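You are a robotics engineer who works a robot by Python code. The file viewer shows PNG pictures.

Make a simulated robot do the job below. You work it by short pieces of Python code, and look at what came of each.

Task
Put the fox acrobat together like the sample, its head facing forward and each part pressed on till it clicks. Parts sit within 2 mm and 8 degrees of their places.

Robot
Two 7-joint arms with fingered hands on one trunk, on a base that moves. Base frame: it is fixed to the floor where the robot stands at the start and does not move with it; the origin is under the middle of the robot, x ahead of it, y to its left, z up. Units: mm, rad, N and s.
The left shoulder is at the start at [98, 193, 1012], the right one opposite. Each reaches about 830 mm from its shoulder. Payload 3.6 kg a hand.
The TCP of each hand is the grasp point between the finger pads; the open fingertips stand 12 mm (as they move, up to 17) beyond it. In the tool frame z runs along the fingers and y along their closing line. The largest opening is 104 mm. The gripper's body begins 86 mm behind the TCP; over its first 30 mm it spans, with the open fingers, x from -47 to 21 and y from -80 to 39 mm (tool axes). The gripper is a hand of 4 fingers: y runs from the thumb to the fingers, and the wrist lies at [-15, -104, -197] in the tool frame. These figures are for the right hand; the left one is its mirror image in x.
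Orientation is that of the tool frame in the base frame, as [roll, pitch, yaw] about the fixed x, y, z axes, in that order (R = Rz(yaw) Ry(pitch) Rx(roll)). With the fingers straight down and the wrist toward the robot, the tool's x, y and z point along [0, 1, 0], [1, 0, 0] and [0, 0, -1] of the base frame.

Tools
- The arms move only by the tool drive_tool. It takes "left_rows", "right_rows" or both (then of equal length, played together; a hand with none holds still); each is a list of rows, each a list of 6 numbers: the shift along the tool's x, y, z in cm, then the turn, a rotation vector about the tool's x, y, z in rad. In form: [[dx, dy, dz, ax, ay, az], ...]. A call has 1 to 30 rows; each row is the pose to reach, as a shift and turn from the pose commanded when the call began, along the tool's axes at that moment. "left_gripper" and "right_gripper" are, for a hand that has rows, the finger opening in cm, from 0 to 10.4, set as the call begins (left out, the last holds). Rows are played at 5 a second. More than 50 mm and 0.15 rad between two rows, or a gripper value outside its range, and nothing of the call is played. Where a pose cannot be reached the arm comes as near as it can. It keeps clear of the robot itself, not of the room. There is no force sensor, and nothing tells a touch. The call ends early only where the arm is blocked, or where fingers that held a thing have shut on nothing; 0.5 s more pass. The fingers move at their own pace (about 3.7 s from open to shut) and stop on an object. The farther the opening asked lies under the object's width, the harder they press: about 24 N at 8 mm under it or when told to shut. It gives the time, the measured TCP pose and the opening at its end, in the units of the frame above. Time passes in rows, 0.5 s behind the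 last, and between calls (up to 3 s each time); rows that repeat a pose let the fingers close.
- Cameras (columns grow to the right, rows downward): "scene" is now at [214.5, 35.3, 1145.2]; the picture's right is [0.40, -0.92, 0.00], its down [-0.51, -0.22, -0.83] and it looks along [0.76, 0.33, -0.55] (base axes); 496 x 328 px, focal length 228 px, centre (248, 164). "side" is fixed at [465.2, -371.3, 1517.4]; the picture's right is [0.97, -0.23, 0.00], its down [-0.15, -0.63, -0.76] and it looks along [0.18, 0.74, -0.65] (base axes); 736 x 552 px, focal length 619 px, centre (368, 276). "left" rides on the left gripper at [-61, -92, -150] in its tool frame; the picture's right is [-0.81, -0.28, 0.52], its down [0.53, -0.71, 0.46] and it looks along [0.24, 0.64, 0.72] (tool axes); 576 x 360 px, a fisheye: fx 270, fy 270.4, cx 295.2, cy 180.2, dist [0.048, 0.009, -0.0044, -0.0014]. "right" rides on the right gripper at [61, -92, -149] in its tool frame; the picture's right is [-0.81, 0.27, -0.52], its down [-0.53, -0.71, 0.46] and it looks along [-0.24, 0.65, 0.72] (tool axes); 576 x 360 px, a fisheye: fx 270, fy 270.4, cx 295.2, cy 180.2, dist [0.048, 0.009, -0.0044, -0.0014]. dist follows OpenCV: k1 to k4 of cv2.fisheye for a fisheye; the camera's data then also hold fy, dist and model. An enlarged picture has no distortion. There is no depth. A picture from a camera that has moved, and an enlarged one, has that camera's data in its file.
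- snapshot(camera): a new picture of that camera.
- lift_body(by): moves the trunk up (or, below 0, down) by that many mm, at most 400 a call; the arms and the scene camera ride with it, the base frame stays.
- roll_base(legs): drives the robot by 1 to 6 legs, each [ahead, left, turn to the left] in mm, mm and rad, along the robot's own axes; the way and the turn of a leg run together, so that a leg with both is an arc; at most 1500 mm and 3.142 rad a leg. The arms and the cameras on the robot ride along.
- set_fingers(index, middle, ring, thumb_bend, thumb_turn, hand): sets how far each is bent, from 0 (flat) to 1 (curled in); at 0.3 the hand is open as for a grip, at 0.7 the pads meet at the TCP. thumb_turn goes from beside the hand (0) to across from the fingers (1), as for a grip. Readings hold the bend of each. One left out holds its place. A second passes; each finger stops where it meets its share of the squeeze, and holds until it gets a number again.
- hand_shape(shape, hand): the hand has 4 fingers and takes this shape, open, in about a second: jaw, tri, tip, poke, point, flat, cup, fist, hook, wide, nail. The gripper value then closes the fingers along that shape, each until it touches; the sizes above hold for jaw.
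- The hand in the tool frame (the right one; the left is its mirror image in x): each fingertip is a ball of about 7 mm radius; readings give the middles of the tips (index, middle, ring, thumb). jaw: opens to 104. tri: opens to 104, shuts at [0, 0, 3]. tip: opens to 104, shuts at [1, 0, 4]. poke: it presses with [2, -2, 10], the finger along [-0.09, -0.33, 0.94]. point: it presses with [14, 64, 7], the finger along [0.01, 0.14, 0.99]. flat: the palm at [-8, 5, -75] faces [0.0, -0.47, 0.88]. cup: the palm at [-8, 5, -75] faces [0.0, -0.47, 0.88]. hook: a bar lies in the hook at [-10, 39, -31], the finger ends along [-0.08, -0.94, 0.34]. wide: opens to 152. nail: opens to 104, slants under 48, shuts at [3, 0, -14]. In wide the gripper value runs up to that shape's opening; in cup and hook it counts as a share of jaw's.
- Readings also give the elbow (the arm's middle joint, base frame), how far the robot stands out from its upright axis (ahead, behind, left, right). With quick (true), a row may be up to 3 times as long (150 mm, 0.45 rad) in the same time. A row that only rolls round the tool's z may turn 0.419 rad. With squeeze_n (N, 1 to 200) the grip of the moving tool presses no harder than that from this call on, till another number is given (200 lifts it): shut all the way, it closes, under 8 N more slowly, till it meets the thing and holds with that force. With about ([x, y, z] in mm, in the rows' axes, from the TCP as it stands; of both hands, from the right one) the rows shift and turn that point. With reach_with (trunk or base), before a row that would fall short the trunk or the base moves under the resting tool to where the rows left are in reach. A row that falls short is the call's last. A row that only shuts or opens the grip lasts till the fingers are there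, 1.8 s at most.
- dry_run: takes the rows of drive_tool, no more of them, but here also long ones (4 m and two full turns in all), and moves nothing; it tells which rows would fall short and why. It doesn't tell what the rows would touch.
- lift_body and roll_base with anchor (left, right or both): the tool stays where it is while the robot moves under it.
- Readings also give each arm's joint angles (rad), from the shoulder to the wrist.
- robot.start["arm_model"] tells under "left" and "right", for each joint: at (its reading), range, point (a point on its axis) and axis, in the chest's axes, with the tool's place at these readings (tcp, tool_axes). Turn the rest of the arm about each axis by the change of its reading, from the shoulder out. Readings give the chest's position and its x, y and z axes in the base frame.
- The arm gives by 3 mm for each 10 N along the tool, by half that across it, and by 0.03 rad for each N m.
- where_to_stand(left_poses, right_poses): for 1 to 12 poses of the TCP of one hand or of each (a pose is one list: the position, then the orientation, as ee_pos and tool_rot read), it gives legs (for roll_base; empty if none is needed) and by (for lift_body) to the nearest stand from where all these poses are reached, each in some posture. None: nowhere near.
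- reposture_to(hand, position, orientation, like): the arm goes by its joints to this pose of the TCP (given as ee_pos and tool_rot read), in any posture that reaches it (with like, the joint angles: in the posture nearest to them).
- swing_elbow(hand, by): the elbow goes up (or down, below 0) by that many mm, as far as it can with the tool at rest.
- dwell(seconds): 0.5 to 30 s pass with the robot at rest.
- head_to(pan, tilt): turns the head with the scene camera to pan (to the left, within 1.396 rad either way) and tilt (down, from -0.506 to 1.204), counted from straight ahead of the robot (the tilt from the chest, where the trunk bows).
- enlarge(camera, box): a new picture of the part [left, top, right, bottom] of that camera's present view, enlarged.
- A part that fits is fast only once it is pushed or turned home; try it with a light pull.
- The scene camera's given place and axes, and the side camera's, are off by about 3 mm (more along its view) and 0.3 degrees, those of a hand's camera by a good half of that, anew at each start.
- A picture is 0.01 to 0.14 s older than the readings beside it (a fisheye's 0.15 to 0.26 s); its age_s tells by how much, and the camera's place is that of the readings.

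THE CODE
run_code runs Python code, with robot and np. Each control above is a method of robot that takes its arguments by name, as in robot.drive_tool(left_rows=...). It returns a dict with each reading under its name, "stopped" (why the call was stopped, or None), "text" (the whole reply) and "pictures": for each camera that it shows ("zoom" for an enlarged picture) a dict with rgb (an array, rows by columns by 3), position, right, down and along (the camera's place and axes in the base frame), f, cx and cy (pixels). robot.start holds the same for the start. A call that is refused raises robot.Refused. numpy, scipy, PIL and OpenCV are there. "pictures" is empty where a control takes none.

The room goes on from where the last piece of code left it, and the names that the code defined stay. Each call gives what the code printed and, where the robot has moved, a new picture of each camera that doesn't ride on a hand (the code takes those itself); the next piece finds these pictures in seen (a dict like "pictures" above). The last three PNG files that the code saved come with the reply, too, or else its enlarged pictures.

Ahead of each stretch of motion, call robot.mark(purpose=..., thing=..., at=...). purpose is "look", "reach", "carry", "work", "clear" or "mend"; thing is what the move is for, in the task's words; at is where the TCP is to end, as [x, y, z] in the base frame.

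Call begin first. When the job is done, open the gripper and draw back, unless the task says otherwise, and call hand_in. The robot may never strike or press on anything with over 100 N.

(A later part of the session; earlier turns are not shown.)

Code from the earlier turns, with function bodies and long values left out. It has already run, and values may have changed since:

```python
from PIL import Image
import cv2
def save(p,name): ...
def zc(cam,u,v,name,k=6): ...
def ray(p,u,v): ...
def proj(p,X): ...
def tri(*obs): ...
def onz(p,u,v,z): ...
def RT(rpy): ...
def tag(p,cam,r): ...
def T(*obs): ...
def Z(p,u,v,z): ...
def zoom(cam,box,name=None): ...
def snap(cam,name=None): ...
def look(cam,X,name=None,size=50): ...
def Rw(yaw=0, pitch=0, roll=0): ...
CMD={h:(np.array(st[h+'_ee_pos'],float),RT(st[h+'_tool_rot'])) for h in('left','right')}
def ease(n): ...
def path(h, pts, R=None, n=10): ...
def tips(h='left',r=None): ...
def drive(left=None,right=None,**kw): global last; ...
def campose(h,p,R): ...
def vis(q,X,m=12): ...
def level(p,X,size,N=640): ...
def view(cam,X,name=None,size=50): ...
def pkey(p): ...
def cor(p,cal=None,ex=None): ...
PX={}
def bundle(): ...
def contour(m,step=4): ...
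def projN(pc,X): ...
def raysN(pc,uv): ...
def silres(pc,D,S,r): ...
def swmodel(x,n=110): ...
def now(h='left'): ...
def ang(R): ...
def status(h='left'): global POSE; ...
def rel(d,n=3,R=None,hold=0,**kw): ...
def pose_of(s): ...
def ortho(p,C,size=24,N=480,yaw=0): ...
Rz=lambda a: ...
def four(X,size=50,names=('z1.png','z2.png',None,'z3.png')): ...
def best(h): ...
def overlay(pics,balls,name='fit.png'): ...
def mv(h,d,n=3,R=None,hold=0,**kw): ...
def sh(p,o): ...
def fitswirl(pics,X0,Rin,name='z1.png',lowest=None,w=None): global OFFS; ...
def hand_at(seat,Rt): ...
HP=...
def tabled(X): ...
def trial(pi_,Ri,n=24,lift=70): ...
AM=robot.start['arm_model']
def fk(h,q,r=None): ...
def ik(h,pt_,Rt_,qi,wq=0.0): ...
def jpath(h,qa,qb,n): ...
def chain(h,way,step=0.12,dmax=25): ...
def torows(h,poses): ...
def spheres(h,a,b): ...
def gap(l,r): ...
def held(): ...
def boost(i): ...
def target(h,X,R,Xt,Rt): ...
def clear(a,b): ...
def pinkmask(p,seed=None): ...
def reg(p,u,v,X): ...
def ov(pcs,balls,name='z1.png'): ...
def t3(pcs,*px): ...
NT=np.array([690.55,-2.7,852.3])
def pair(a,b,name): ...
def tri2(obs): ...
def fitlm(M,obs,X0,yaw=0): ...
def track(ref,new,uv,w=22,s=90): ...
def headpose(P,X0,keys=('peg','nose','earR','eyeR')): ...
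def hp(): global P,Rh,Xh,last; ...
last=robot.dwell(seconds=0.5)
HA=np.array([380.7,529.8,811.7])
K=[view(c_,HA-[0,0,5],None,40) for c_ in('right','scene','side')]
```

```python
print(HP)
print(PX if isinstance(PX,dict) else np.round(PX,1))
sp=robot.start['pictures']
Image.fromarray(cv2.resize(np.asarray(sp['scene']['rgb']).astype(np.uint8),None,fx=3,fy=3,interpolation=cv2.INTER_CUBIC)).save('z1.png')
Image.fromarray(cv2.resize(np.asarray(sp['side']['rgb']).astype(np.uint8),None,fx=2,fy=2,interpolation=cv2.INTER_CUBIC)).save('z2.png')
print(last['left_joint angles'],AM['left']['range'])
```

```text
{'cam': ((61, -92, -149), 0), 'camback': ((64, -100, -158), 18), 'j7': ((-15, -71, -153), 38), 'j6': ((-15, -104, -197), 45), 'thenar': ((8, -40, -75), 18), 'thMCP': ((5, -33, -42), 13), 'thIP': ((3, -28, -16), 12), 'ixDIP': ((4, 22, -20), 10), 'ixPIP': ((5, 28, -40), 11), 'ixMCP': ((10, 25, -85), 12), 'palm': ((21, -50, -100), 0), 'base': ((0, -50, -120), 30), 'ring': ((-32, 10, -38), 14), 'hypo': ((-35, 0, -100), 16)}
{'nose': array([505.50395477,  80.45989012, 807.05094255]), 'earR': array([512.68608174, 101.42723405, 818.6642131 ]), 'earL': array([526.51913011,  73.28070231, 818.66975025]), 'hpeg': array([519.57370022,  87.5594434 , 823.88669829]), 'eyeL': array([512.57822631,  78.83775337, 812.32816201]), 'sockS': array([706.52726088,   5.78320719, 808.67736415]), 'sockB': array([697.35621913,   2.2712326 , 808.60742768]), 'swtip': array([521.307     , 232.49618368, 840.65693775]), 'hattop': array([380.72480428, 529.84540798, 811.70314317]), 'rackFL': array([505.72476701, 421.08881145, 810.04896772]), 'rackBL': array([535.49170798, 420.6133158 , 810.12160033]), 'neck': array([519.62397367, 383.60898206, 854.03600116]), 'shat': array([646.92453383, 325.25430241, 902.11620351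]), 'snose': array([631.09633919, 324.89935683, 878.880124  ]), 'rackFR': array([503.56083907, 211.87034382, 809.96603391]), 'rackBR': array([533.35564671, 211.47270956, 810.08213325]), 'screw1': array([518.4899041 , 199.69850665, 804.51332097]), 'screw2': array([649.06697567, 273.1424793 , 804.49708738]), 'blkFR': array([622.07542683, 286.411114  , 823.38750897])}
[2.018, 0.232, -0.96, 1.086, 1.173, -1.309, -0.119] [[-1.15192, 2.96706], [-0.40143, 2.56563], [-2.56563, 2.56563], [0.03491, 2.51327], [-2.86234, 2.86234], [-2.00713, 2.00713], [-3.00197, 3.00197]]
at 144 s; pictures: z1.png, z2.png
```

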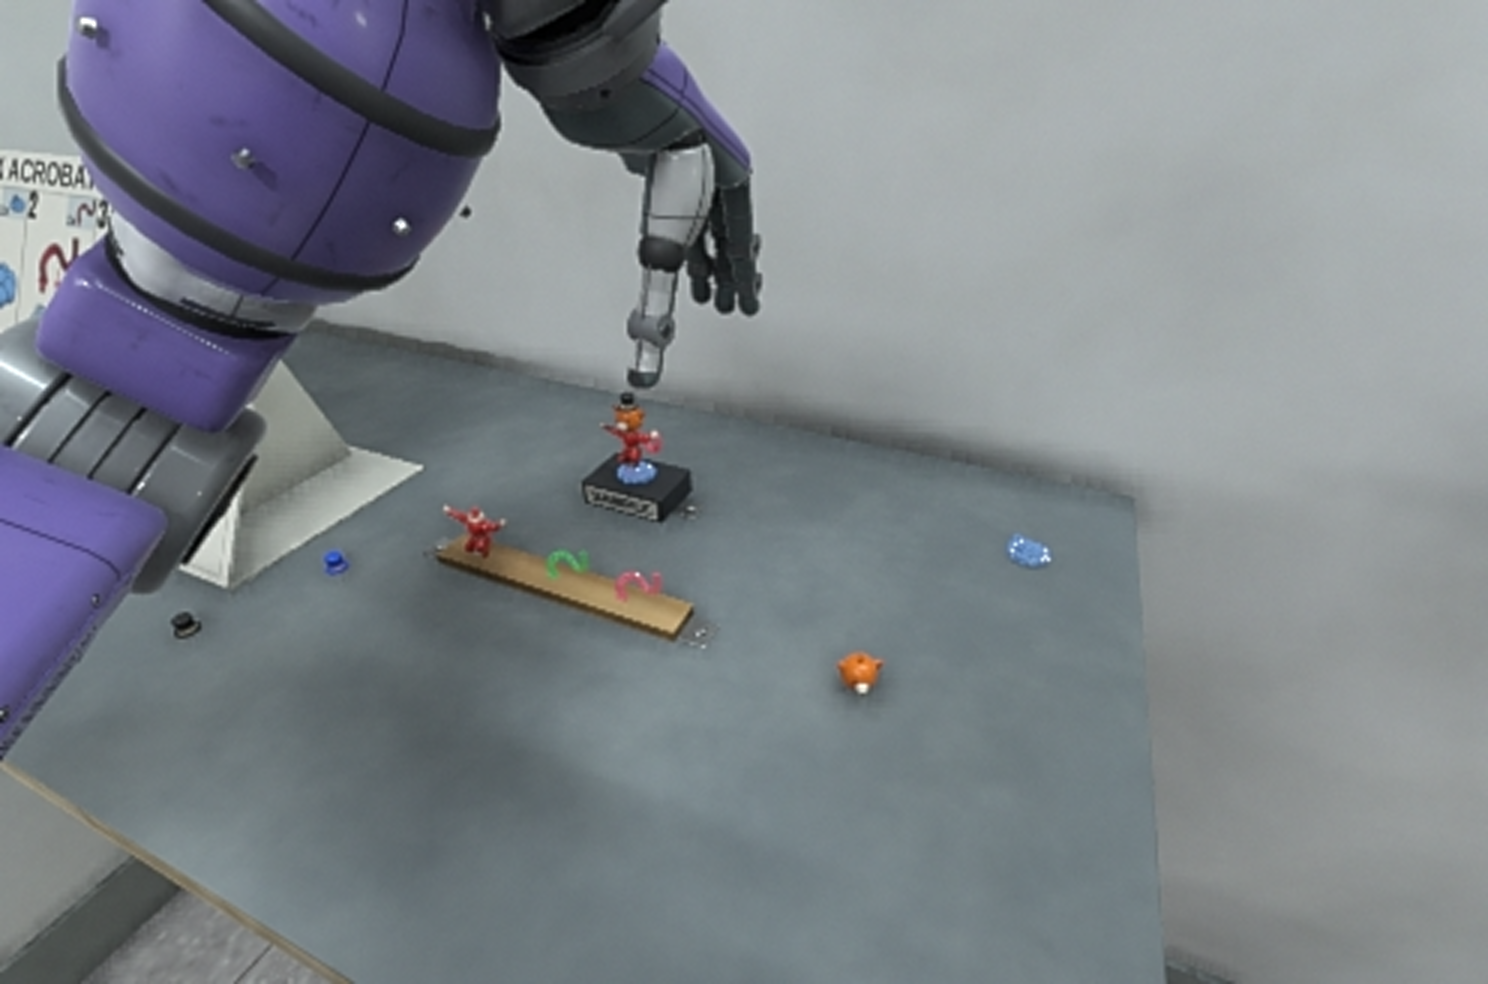

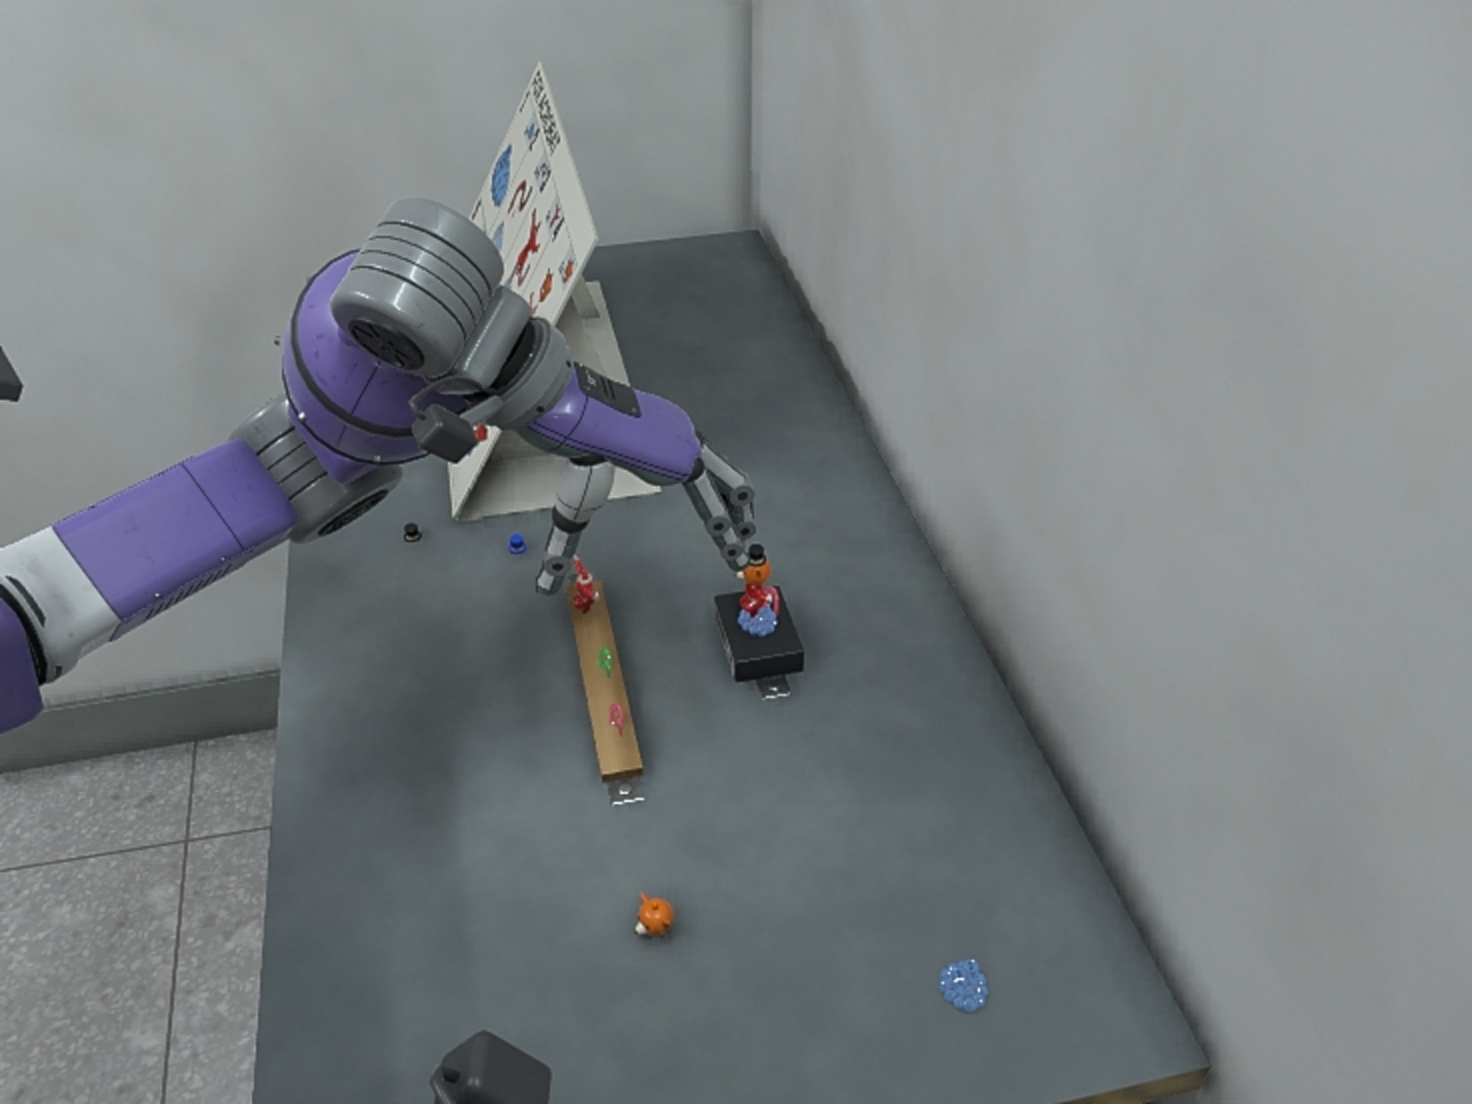

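```python
sd=snap('side');sc=snap('scene')
c1=Z(sd,225.5,257,803);c2=Z(sd,216.5,149,803);c3=T((sd,299,121),(sc,95,58))[0]
print(c1,c2,c3)
e1=(c2-c1);e2=(c3-c1)
gr=np.array([c1+a*e1+b*e2 for a in np.linspace(0,1,80) for b in np.linspace(0,1,80)])
def cardgap(p,R):
    A,r=spheres('left',p,R);r=r.copy();r[-1]=10
    ex=np.array([[0,22,4],[0,30,-20],[10,30,-45],[28,30,-45],[10,25,-85],[33,22,-85]])@R.T+p
    A=np.r_[A,ex];r=np.r_[r,8,11,12,12,14,14]
    return (np.linalg.norm(A[:,None]-gr[None],axis=2).min(1)-r).min().round()
Cb=np.array([380.7,529.8,809.6])
for yaw in(-20,0,20,40,60):
    R_=Rw(yaw);p_=Cb-R_@[-1.5,-.8,3.3]
    r=robot.dry_run(left_rows=torows('left',[(np.array([691,0,900.]),CMD['left'][1]),(np.array([480,250,900.]),Rw((yaw-47)/2)),(p_+[0,0,50],R_),(p_,R_)]))
    print(yaw,cardgap(p_,R_),r['text'][:150])
```

```text
[416.4 551.4 803. ] [422.3 961.7 803. ] [ 568.4  534.  1066. ]
-20 13.0 every row is in reach
left fingertips at the last pose, as now bent (base frame): [[399.0, 526.0, 811.0], [383.0, 541.0, 872.0], [388.0, 556.0, 879.0]
0 16.0 every row is in reach
left fingertips at the last pose, as now bent (base frame): [[399.0, 532.0, 811.0], [380.0, 541.0, 872.0], [379.0, 557.0, 879.0]
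20 12.0 every row is in reach
left fingertips at the last pose, as now bent (base frame): [[398.0, 538.0, 811.0], [376.0, 539.0, 872.0], [370.0, 554.0, 879.0]
40 13.0 every row is in reach
left fingertips at the last pose, as now bent (base frame): [[394.0, 543.0, 811.0], [373.0, 537.0, 872.0], [362.0, 548.0, 879.0]
60 18.0 every row is in reach
left fingertips at the last pose, as now bent (base frame): [[389.0, 546.0, 811.0], [372.0, 534.0, 872.0], [357.0, 541.0, 879.0]
at 144 s; pictures: scene, side
```

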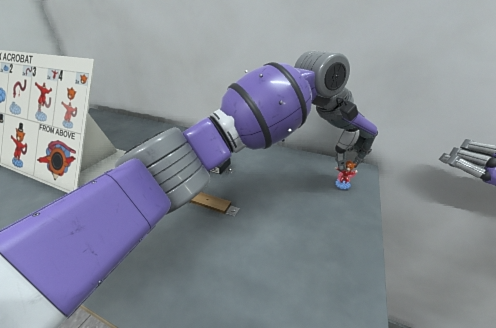

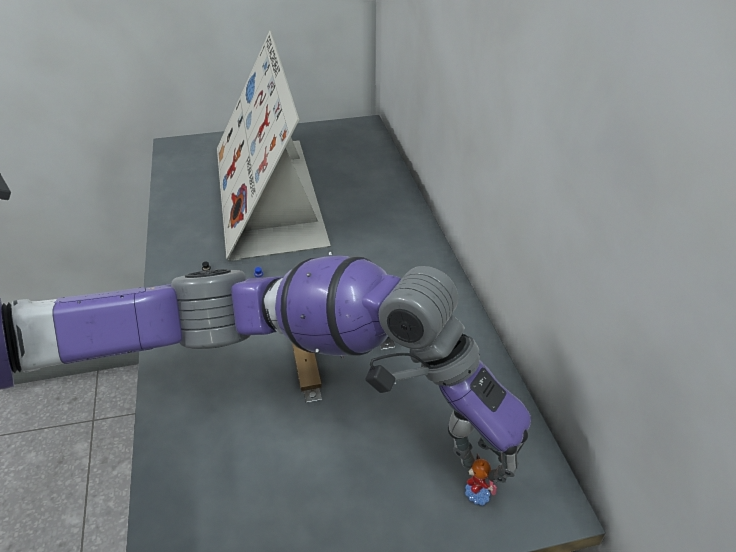

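```python
robot.mark(purpose='carry',thing='figure with the head',at=(CMD['left'][0]+[0,0,-4.4]).tolist())
mv('left',[0,0,-4.4],3,hold=1)
p0=CMD['left'][0].copy();Rc=CMD['left'][1]
robot.mark(purpose='clear',thing='head',at=(p0+[0,0,10]).tolist())
drive(left=[(p0,Rc),(p0,Rc),(p0+[0,0,2],Rc),(p0+[0,0,10],Rc)],left_gripper=3.5)
R_=Rw(0);pha=Cb-R_@[-2.7,-.8,3.3]
robot.mark(purpose='reach',thing='black hat',at=pha.tolist())
way=path('left',[p0+[0,0,80],p0+[0,0,70],[470,200,905],[378,440,890],pha+[0,0,60],pha+[0,0,45],pha+[0,0,2]],R_,24)
print(np.array([np.r_[w[0],ang(w[1])[2],cardgap(*w)] for w in way]).round(0))
drive(left=way,left_gripper=2.7)
last=robot.dwell(seconds=0.5)
P=four(Cb,56,(None,)*4);pair(P[0],P[1],'z1.png');pair(P[2],P[3],'z2.png')
```

```text
t 145.3 stopped None left pos [691.8   0.6 860.6] (end [692.4, -0.3, 859.5] ) cmd [691.    0.5 859.2] rpy [  0.49  -0.05 -46.83] cmd [  0.58  -0.25 -46.7 ] open 21.8 tip [0.62, 1.0, 1.0, 0.62, 1.0]
  tips tool [[-0.3, 17.7, 2.3], [0.0, -16.4, 2.1]] world [[703.7, -12.5, 858.3], [680.6, 12.5, 858.5]] chest [82.0, -0.6, 1025.1]
t 147.3 stopped None left pos [690.2   1.1 868.2] (end [691.3, 0.2, 869.2] ) cmd [691.    0.5 869.2] rpy [  0.29  -0.04 -46.83] cmd [  0.58  -0.25 -46.7 ] open 36.5 tip [0.56, 0.93, 0.95, 0.56, 1.0]
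  tips tool [[0.2, 25.0, 3.8], [0.7, -25.3, 3.5]] world [[707.5, -16.9, 864.4], [673.5, 20.1, 864.7]] chest [81.9, -0.6, 1025.2]
[[691.   1. 876. -46. 408.]
 [690.   1. 889. -45. 408.]
 [684.   7. 905. -44. 404.]
 [670.  22. 913. -43. 390.]
 [652.  42. 916. -41. 372.]
 [633.  65. 917. -39. 351.]
 [612.  90. 916. -36. 330.]
 [590. 119. 915. -34. 308.]
 [568. 149. 913. -32. 287.]
 [546. 181. 910. -29. 267.]
 [523. 215. 907. -26. 249.]
 [502. 249. 903. -23. 230.]
 [481. 284. 899. -21. 209.]
 [462. 319. 895. -18. 178.]
 [444. 354. 891. -15. 149.]
 [428. 388. 886. -13. 118.]
 [414. 420. 881. -10.  92.]
 [403. 451. 876.  -8.  70.]
 [393. 479. 869.  -6.  51.]
 [387. 503. 861.  -4.  41.]
 [383. 522. 850.  -3.  35.]
 [382. 531. 835.  -1.  24.]
 [381. 532. 822.  -0.  19.]
 [382. 532. 815.  -0.  16.]]
t 152.5 stopped None left pos [383.3 531.7 814.6] (end [383.2, 532.6, 814.7] ) cmd [381.5 532.5 814.9] rpy [-0.01  0.02 -0.13] cmd [ 0.  0. -0.] open 23.7 tip [0.59, 0.93, 0.95, 0.6, 1.0]
  tips tool [[-0.1, 20.0, 4.6], [-0.4, -20.7, 3.1]] world [[403.3, 531.5, 810.0], [362.6, 531.3, 811.5]] chest [81.9, -0.6, 1025.6]
at 153 s; pictures: scene, side, z1.png, z2.png
```

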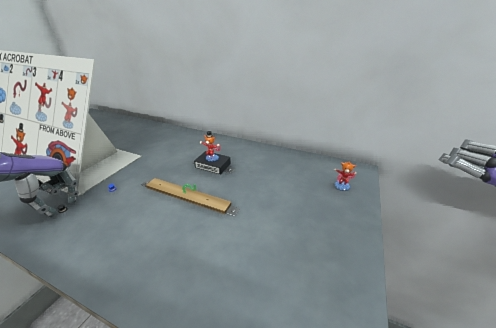

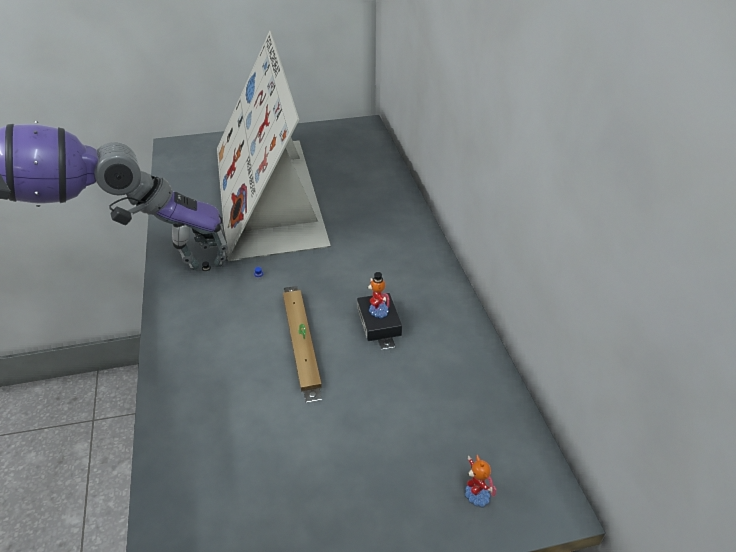

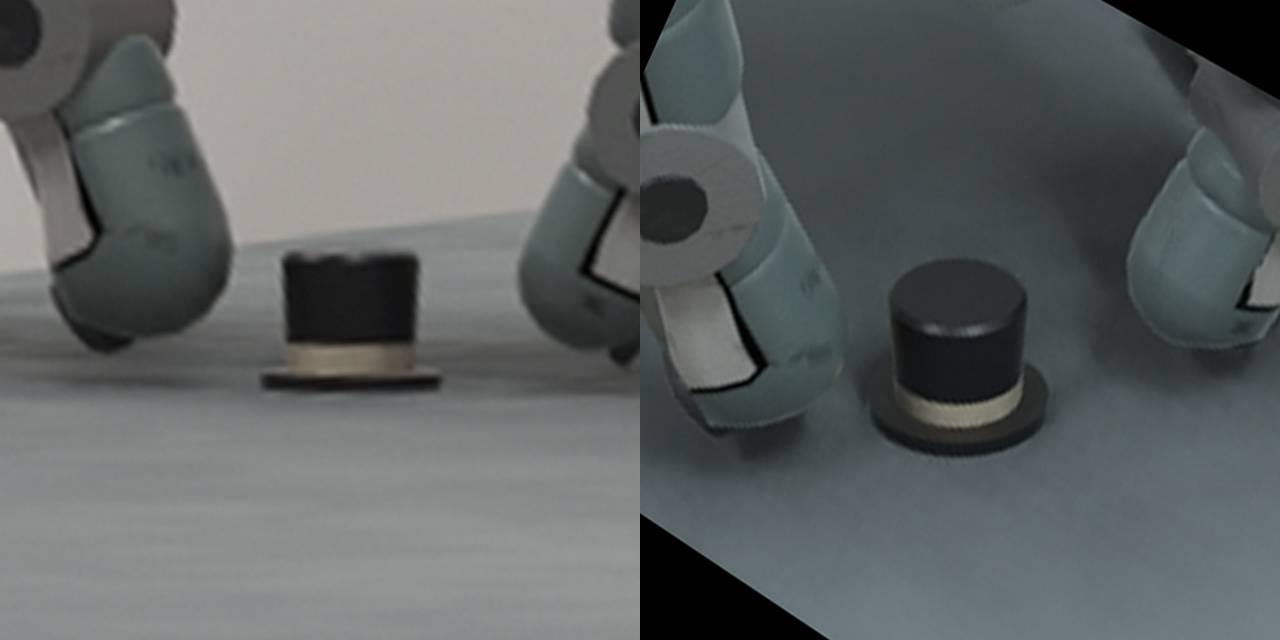

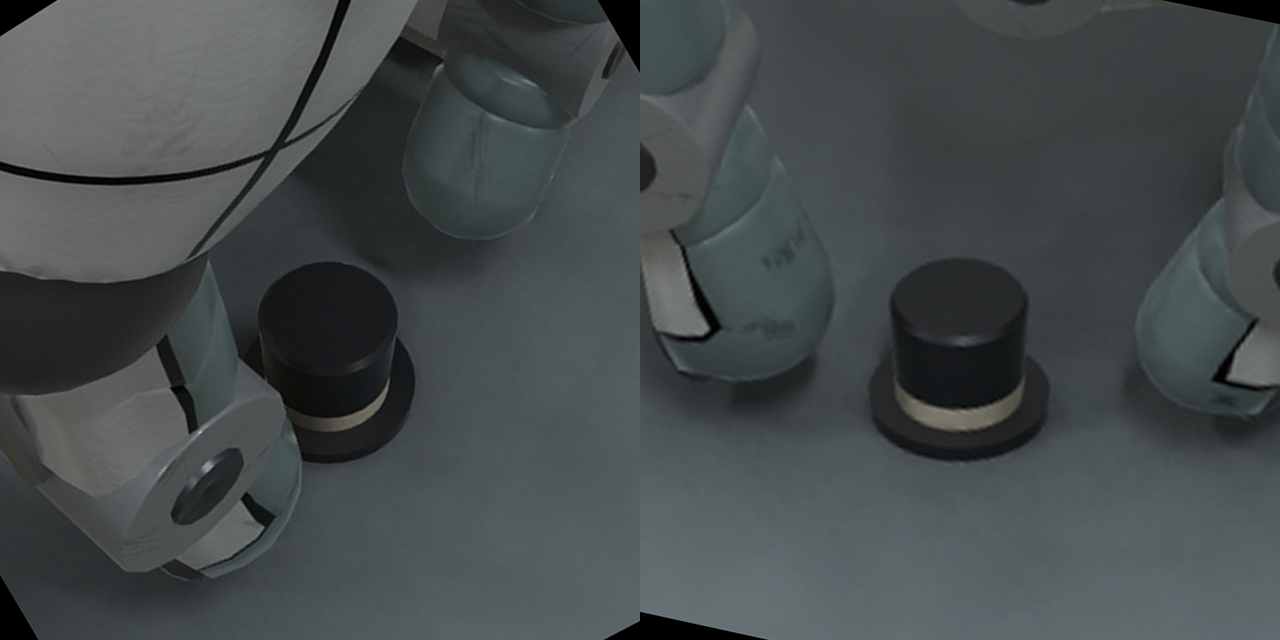

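```python
HA=np.array([380.7,529.8,812.2])
RB=[reg(p,u,v,HA) for p,(u,v) in zip(P,[(351,254),(318.5,296),(328.5,315),(319.5,299)])]
a=t3(RB,(596,274),(565,271),(479,165),(574,338));b=t3(RB,(148,254),(120,343),(212,489),(109,296))
print(a,b,(a[0]-HA).round(1),(b[0]-HA).round(1))
G2=[view(c_,np.array([690.7,-3,860.]),None,48) for c_ in('right','scene','side')]
Image.fromarray(np.hstack([g['rgb'] for g in G2])).save('z1.png')
```

```text
(array([403.2, 528.5, 810.8]), [0.0, 0.2, 0.0, 0.3]) (array([362.1, 528.5, 811.8]), [0.4, 0.1, 1.0, 0.4]) [22.5 -1.3 -1.4] [-18.6  -1.3  -0.4]
at 153 s; pictures: z1.png
```

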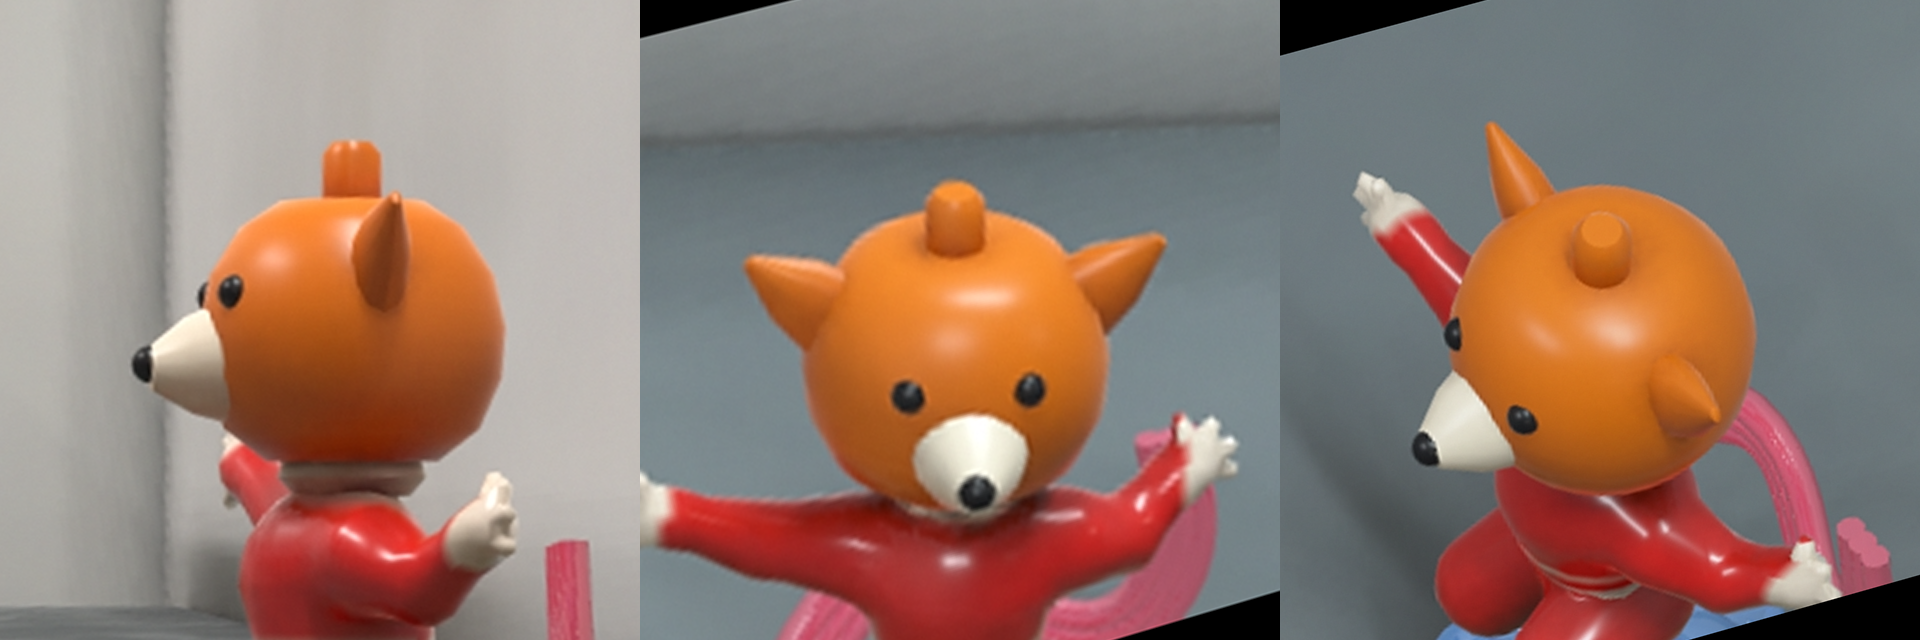

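```python
d=np.array([-1.5,1.3,-2.0])
robot.mark(purpose='reach',thing='black hat',at=(CMD['left'][0]+d).tolist())
mv('left',d,1,hold=5,left_gripper=0.3,squeeze_n=5)
last=robot.dwell(seconds=0.5);status('left')
P=four(Cb,48,(None,)*4);pair(P[0],P[1],'z1.png');pair(P[2],P[3],'z2.png')
print(T((G2[1],315,193),(G2[2],322,232)))
```

```text
t 154.7 stopped None left pos [381.1 534.5 812.5] (end [380.1, 534.3, 812.0] ) cmd [380.  533.8 812.9] rpy [-0.05 -0.09 -0.22] cmd [ 0.  0. -0.] open 8.5 tip [0.68, 0.98, 1.0, 0.66, 1.0]
  tips tool [[-1.4, 9.2, 4.5], [0.5, -13.8, 3.0]] world [[390.3, 533.1, 808.0], [367.3, 535.1, 809.5]] chest [81.9, -0.6, 1025.7]
t 155.2 stopped None left pos [381.1 534.5 812.5] (end [380.1, 534.3, 812.1] ) cmd [380.  533.8 812.9] rpy [-0.05 -0.09 -0.22] cmd [ 0.  0. -0.] open 8.5 tip [0.68, 1.0, 1.0, 0.66, 1.0]
  tips tool [[-1.4, 9.2, 4.5], [0.5, -13.8, 3.0]] world [[390.3, 533.1, 808.0], [367.3, 535.1, 809.5]] chest [81.9, -0.6, 1025.7]
(array([691.2,  -2.6, 870.8]), [0.1, 0.1])
at 155 s; pictures: scene, side, z1.png, z2.png
```

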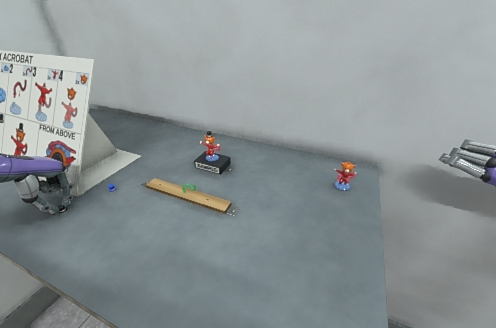

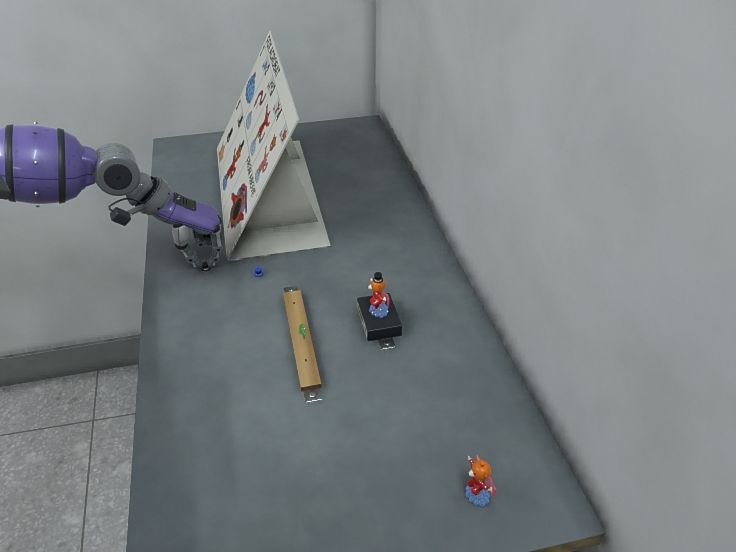

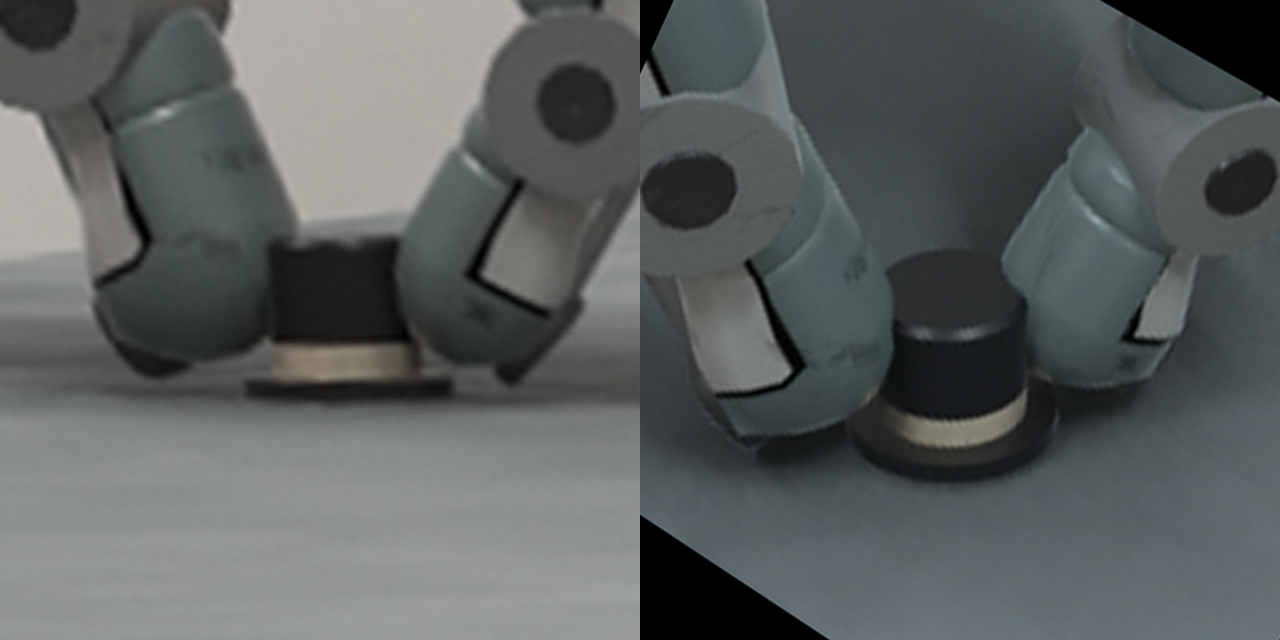

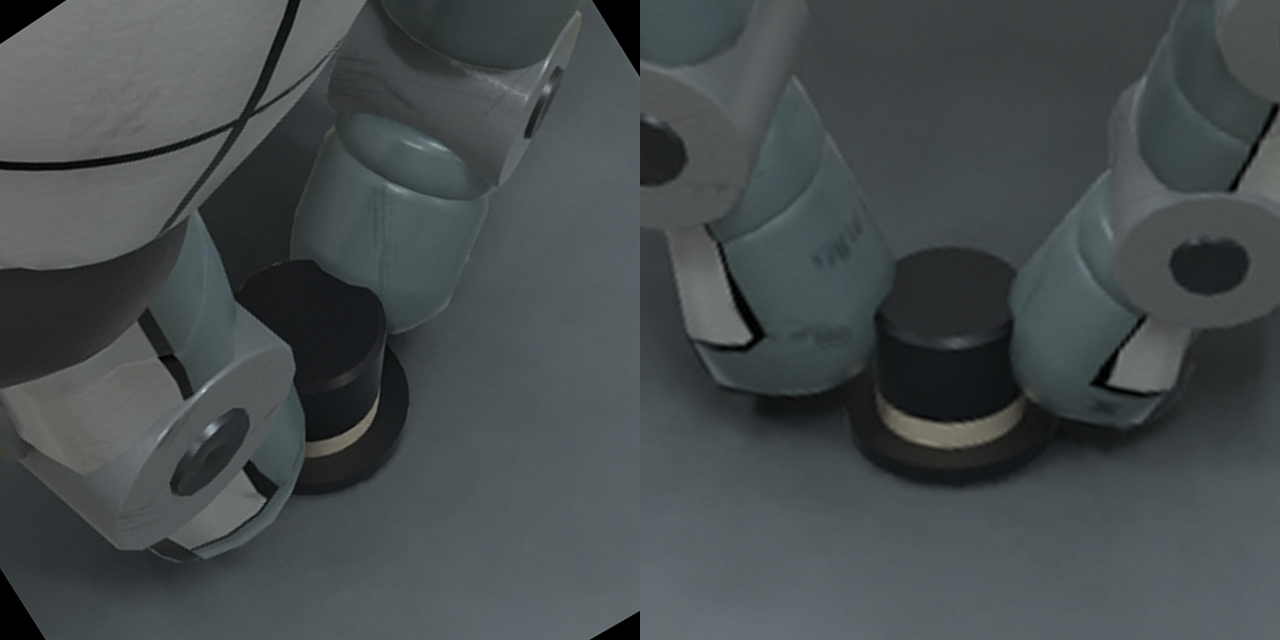

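```python
PK=np.array([691.2,-2.6,870.8])
pt=np.array([693.7,-0.7,888.8]);Rt_=Rw(-35);p0=CMD['left'][0].copy()
robot.mark(purpose='carry',thing='black hat',at=(pt-[0,0,8.3]).tolist())
way=path('left',[p0+[0,0,50],p0+[0,-20,60],[378,440,890],[470,200,910],pt+[-20,25,40],pt+[0,0,35],pt],Rt_,24)
print(np.array([np.r_[w[0],ang(w[1])[2],cardgap(*w)] for w in way]).round(0))
drive(left=way)
last=robot.dwell(seconds=0.5);status('left')
P=four(PK+[0,0,2],40,(None,)*4);pair(P[0],P[1],'z1.png');pair(P[2],P[3],'z2.png')
```

```text
[[380. 534. 820.  -0.  18.]
 [380. 532. 832.  -1.  24.]
 [381. 523. 848.  -2.  34.]
 [384. 505. 860.  -3.  42.]
 [390. 482. 869.  -4.  52.]
 [398. 454. 876.  -6.  69.]
 [410. 424. 881.  -8.  90.]
 [423. 392. 887.  -9. 115.]
 [439. 359. 891. -11. 144.]
 [456. 325. 896. -13. 173.]
 [475. 290. 899. -15. 203.]
 [496. 256. 903. -18. 233.]
 [517. 222. 906. -20. 255.]
 [539. 190. 909. -22. 273.]
 [561. 158. 912. -24. 292.]
 [583. 128. 914. -26. 312.]
 [605. 101. 915. -27. 333.]
 [625.  76. 916. -29. 353.]
 [644.  53. 915. -31. 373.]
 [662.  34. 914. -32. 390.]
 [676.  18. 911. -33. 405.]
 [688.   6. 905. -34. 416.]
 [693.  -0. 896. -35. 421.]
 [694.  -1. 889. -35. 421.]]
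t 160.3 stopped None left pos [694.8  -1.1 888. ] (end [693.6, -2.2, 887.9] ) cmd [693.7  -0.7 888.8] rpy [ -0.1   -0.08 -34.91] cmd [  0.   0. -35.] open 9.1 tip [0.68, 1.0, 1.0, 0.66, 1.0]
  tips tool [[-1.4, 9.2, 4.5], [-0.6, -12.2, 3.7]] world [[701.5, -7.5, 883.5], [684.4, 5.4, 884.3]] chest [82.3, -0.1, 1024.6]
t 160.8 stopped None left pos [694.7  -0.9 888.3] (end [693.5, -2.1, 888.1] ) cmd [693.7  -0.7 888.8] rpy [ -0.1   -0.12 -34.88] cmd [  0.   0. -35.] open 9.1 tip [0.68, 1.0, 1.0, 0.66, 1.0]
  tips tool [[-1.4, 9.2, 4.5], [-0.6, -12.2, 3.7]] world [[701.4, -7.3, 883.8], [684.3, 5.6, 884.6]] chest [82.2, -0.1, 1024.6]
at 161 s; pictures: scene, side, z1.png, z2.png
```

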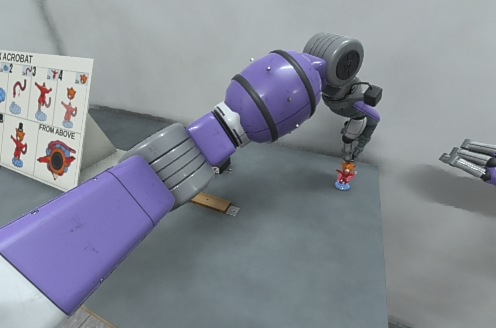

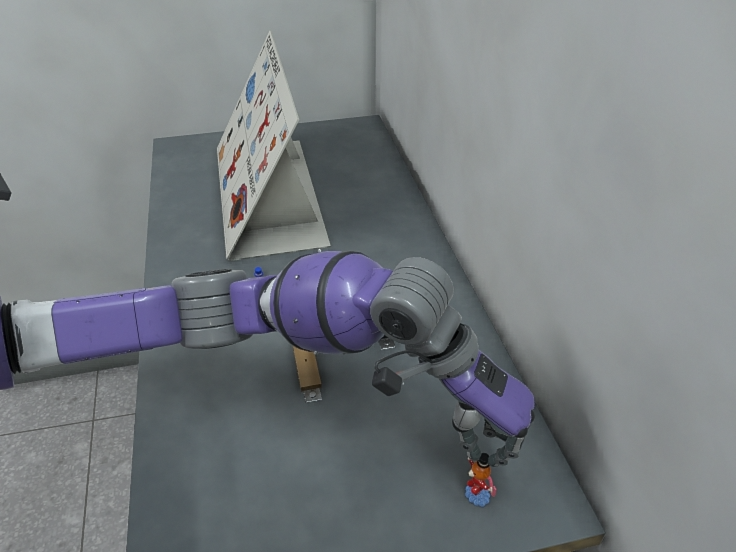

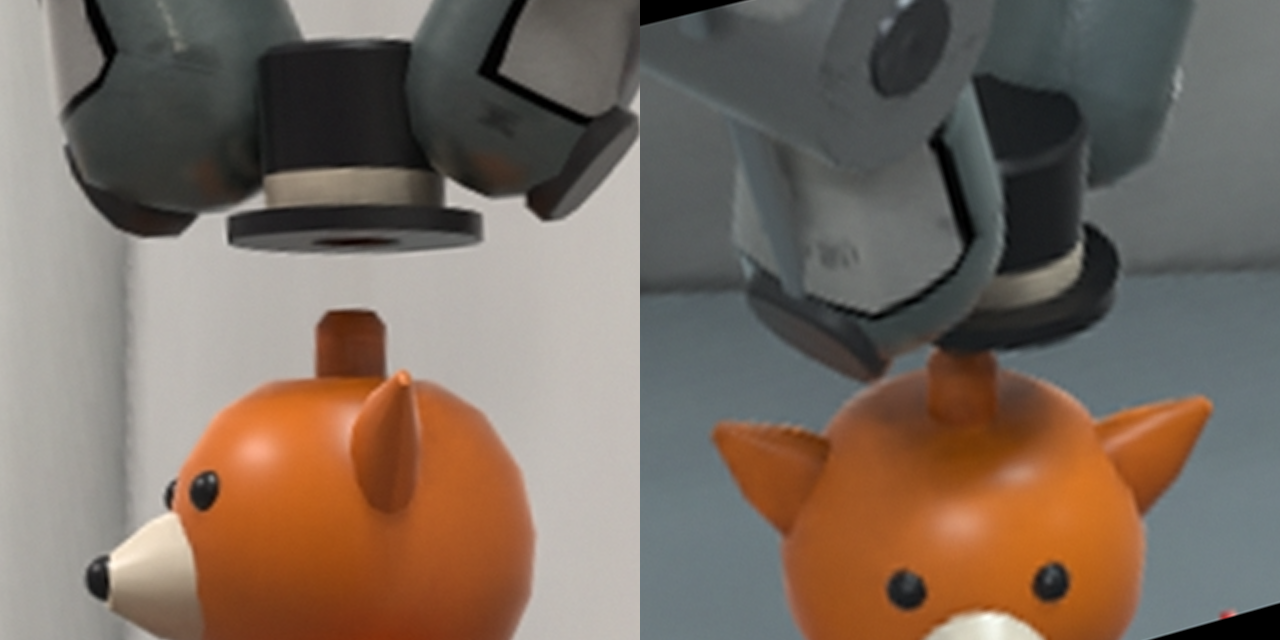

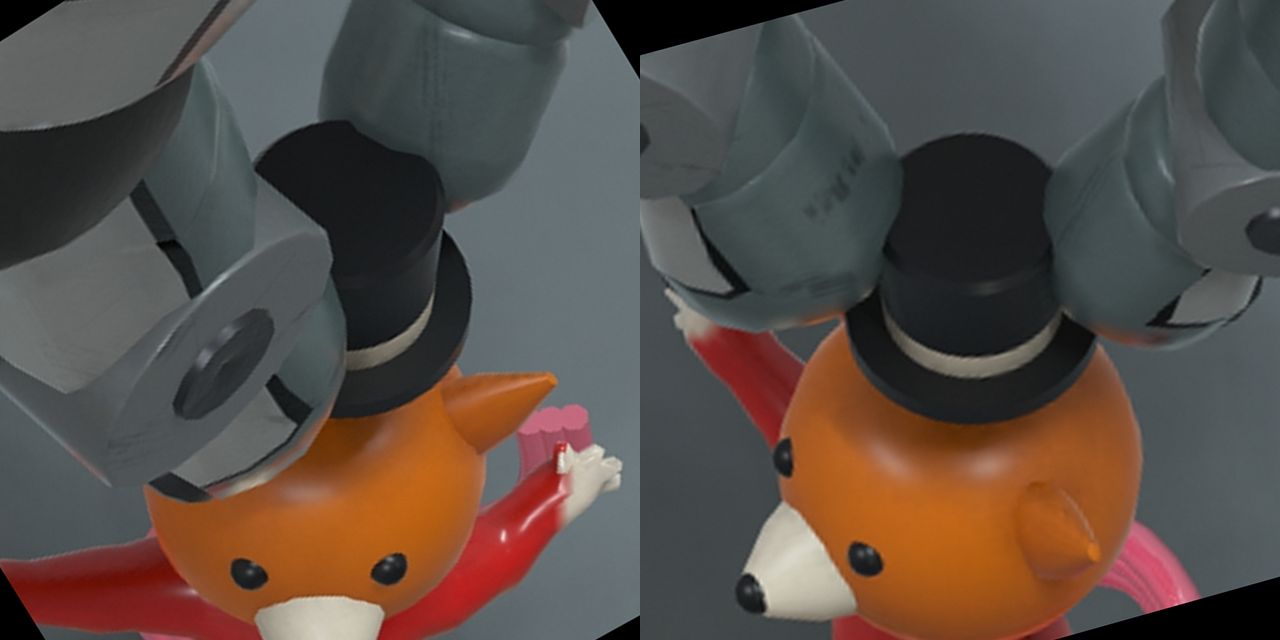

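```python
mv('left',[.1,1.5,-3.4],3)
last=robot.dwell(seconds=0.5)
P=four(PK+[0,0,2],40,(None,)*4);pair(P[0],P[1],'z1.png');pair(P[2],P[3],'z2.png')
```

```text
t 161.7 stopped None left pos [693.7   0.2 886.1] (end [693.2, 0.4, 884.6] ) cmd [693.8   0.8 885.4] rpy [  0.    -0.19 -34.92] cmd [  0.   0. -35.] open 9.1 tip [0.68, 1.0, 1.0, 0.66, 1.0]
  tips tool [[-1.4, 9.2, 4.5], [-0.6, -12.2, 3.7]] world [[700.4, -6.2, 881.6], [683.3, 6.7, 882.4]] chest [82.2, -0.1, 1024.6]
at 162 s; pictures: scene, side, z1.png, z2.png
```

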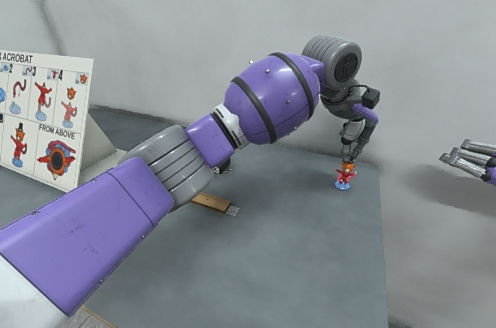

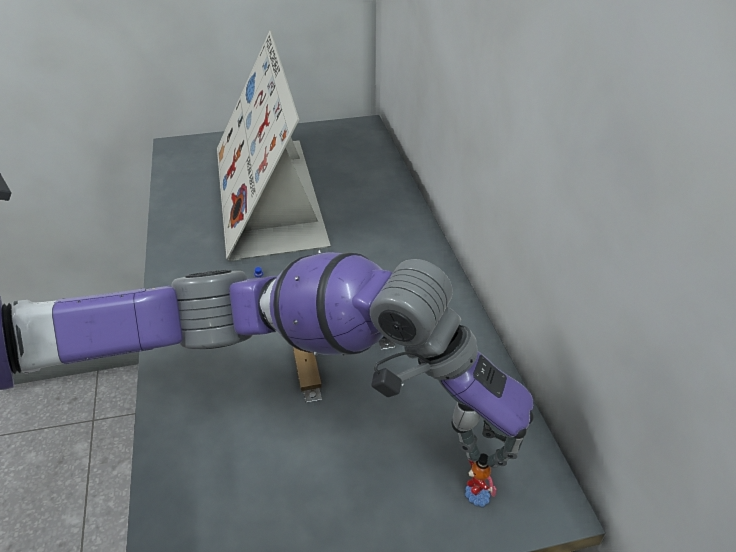

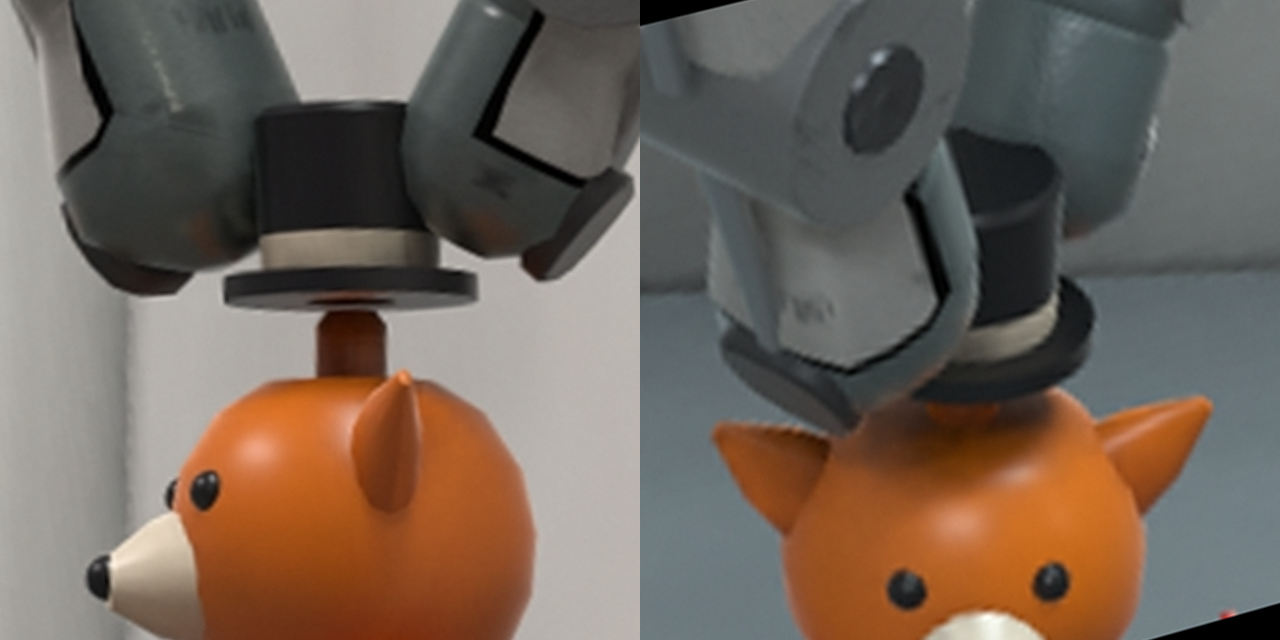

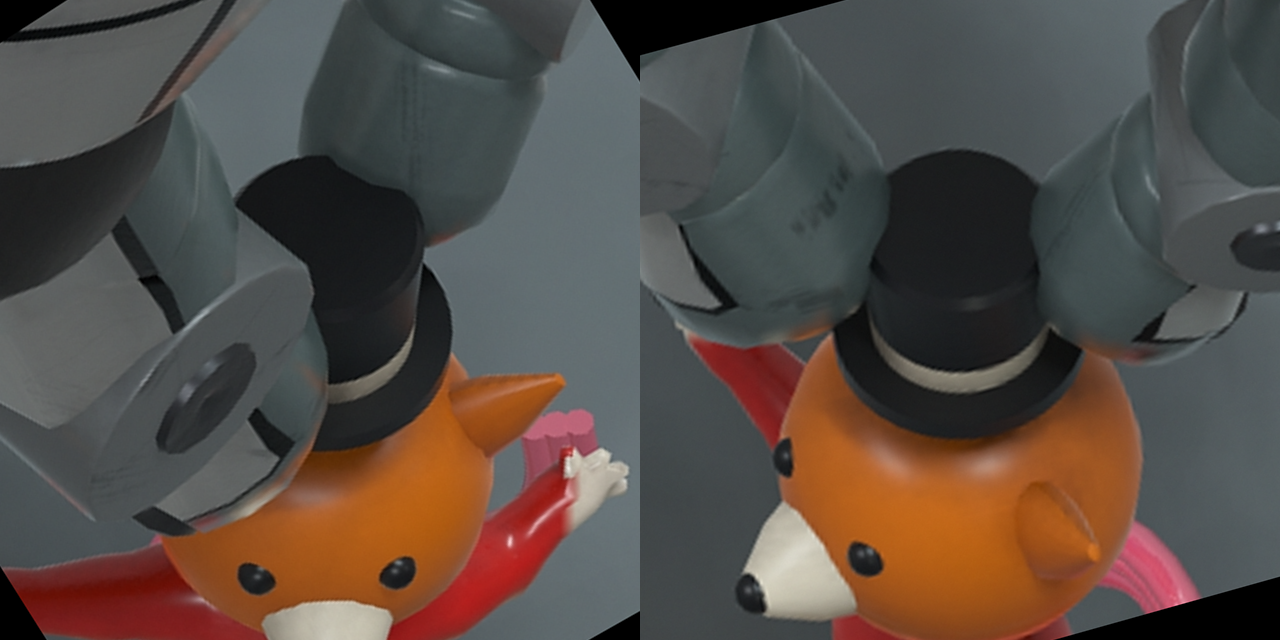

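```python
robot.mark(purpose='work',thing='black hat',at=(CMD['left'][0]+[0,0,-8]).tolist())
mv('left',[0,.15,-8],6,squeeze_n=7)
last=robot.dwell(seconds=0.5);status('left')
P=four(PK+[0,0,2],40,(None,)*4);pair(P[0],P[1],'z1.png');pair(P[2],P[3],'z2.png');view('right',NT+[0,0,-10],'z3.png',96);
```

```text
t 163.7 stopped None left pos [692.6  -1.  879.7] (end [693.6, -0.3, 878.1] ) cmd [693.8   1.  877.4] rpy [ -0.08  -0.28 -34.99] cmd [  0.   0. -35.] open 8.0 tip [0.67, 1.0, 1.0, 0.66, 1.0]
  tips tool [[-2.6, 9.0, 3.9], [0.2, -12.0, 2.1]] world [[698.5, -8.3, 875.8], [682.9, 6.0, 877.5]] chest [82.0, -0.1, 1024.6]
t 164.2 stopped None left pos [692.6  -1.  879.7] (end [693.5, -0.3, 878.1] ) cmd [693.8   1.  877.4] rpy [ -0.08  -0.31 -34.98] cmd [  0.   0. -35.] open 8.0 tip [0.67, 1.0, 1.0, 0.66, 1.0]
  tips tool [[-2.6, 9.0, 3.9], [0.2, -12.0, 2.1]] world [[698.5, -8.4, 875.9], [682.9, 6.0, 877.5]] chest [82.0, -0.1, 1024.6]
at 164 s; pictures: scene, side, z1.png, z2.png, z3.png
```

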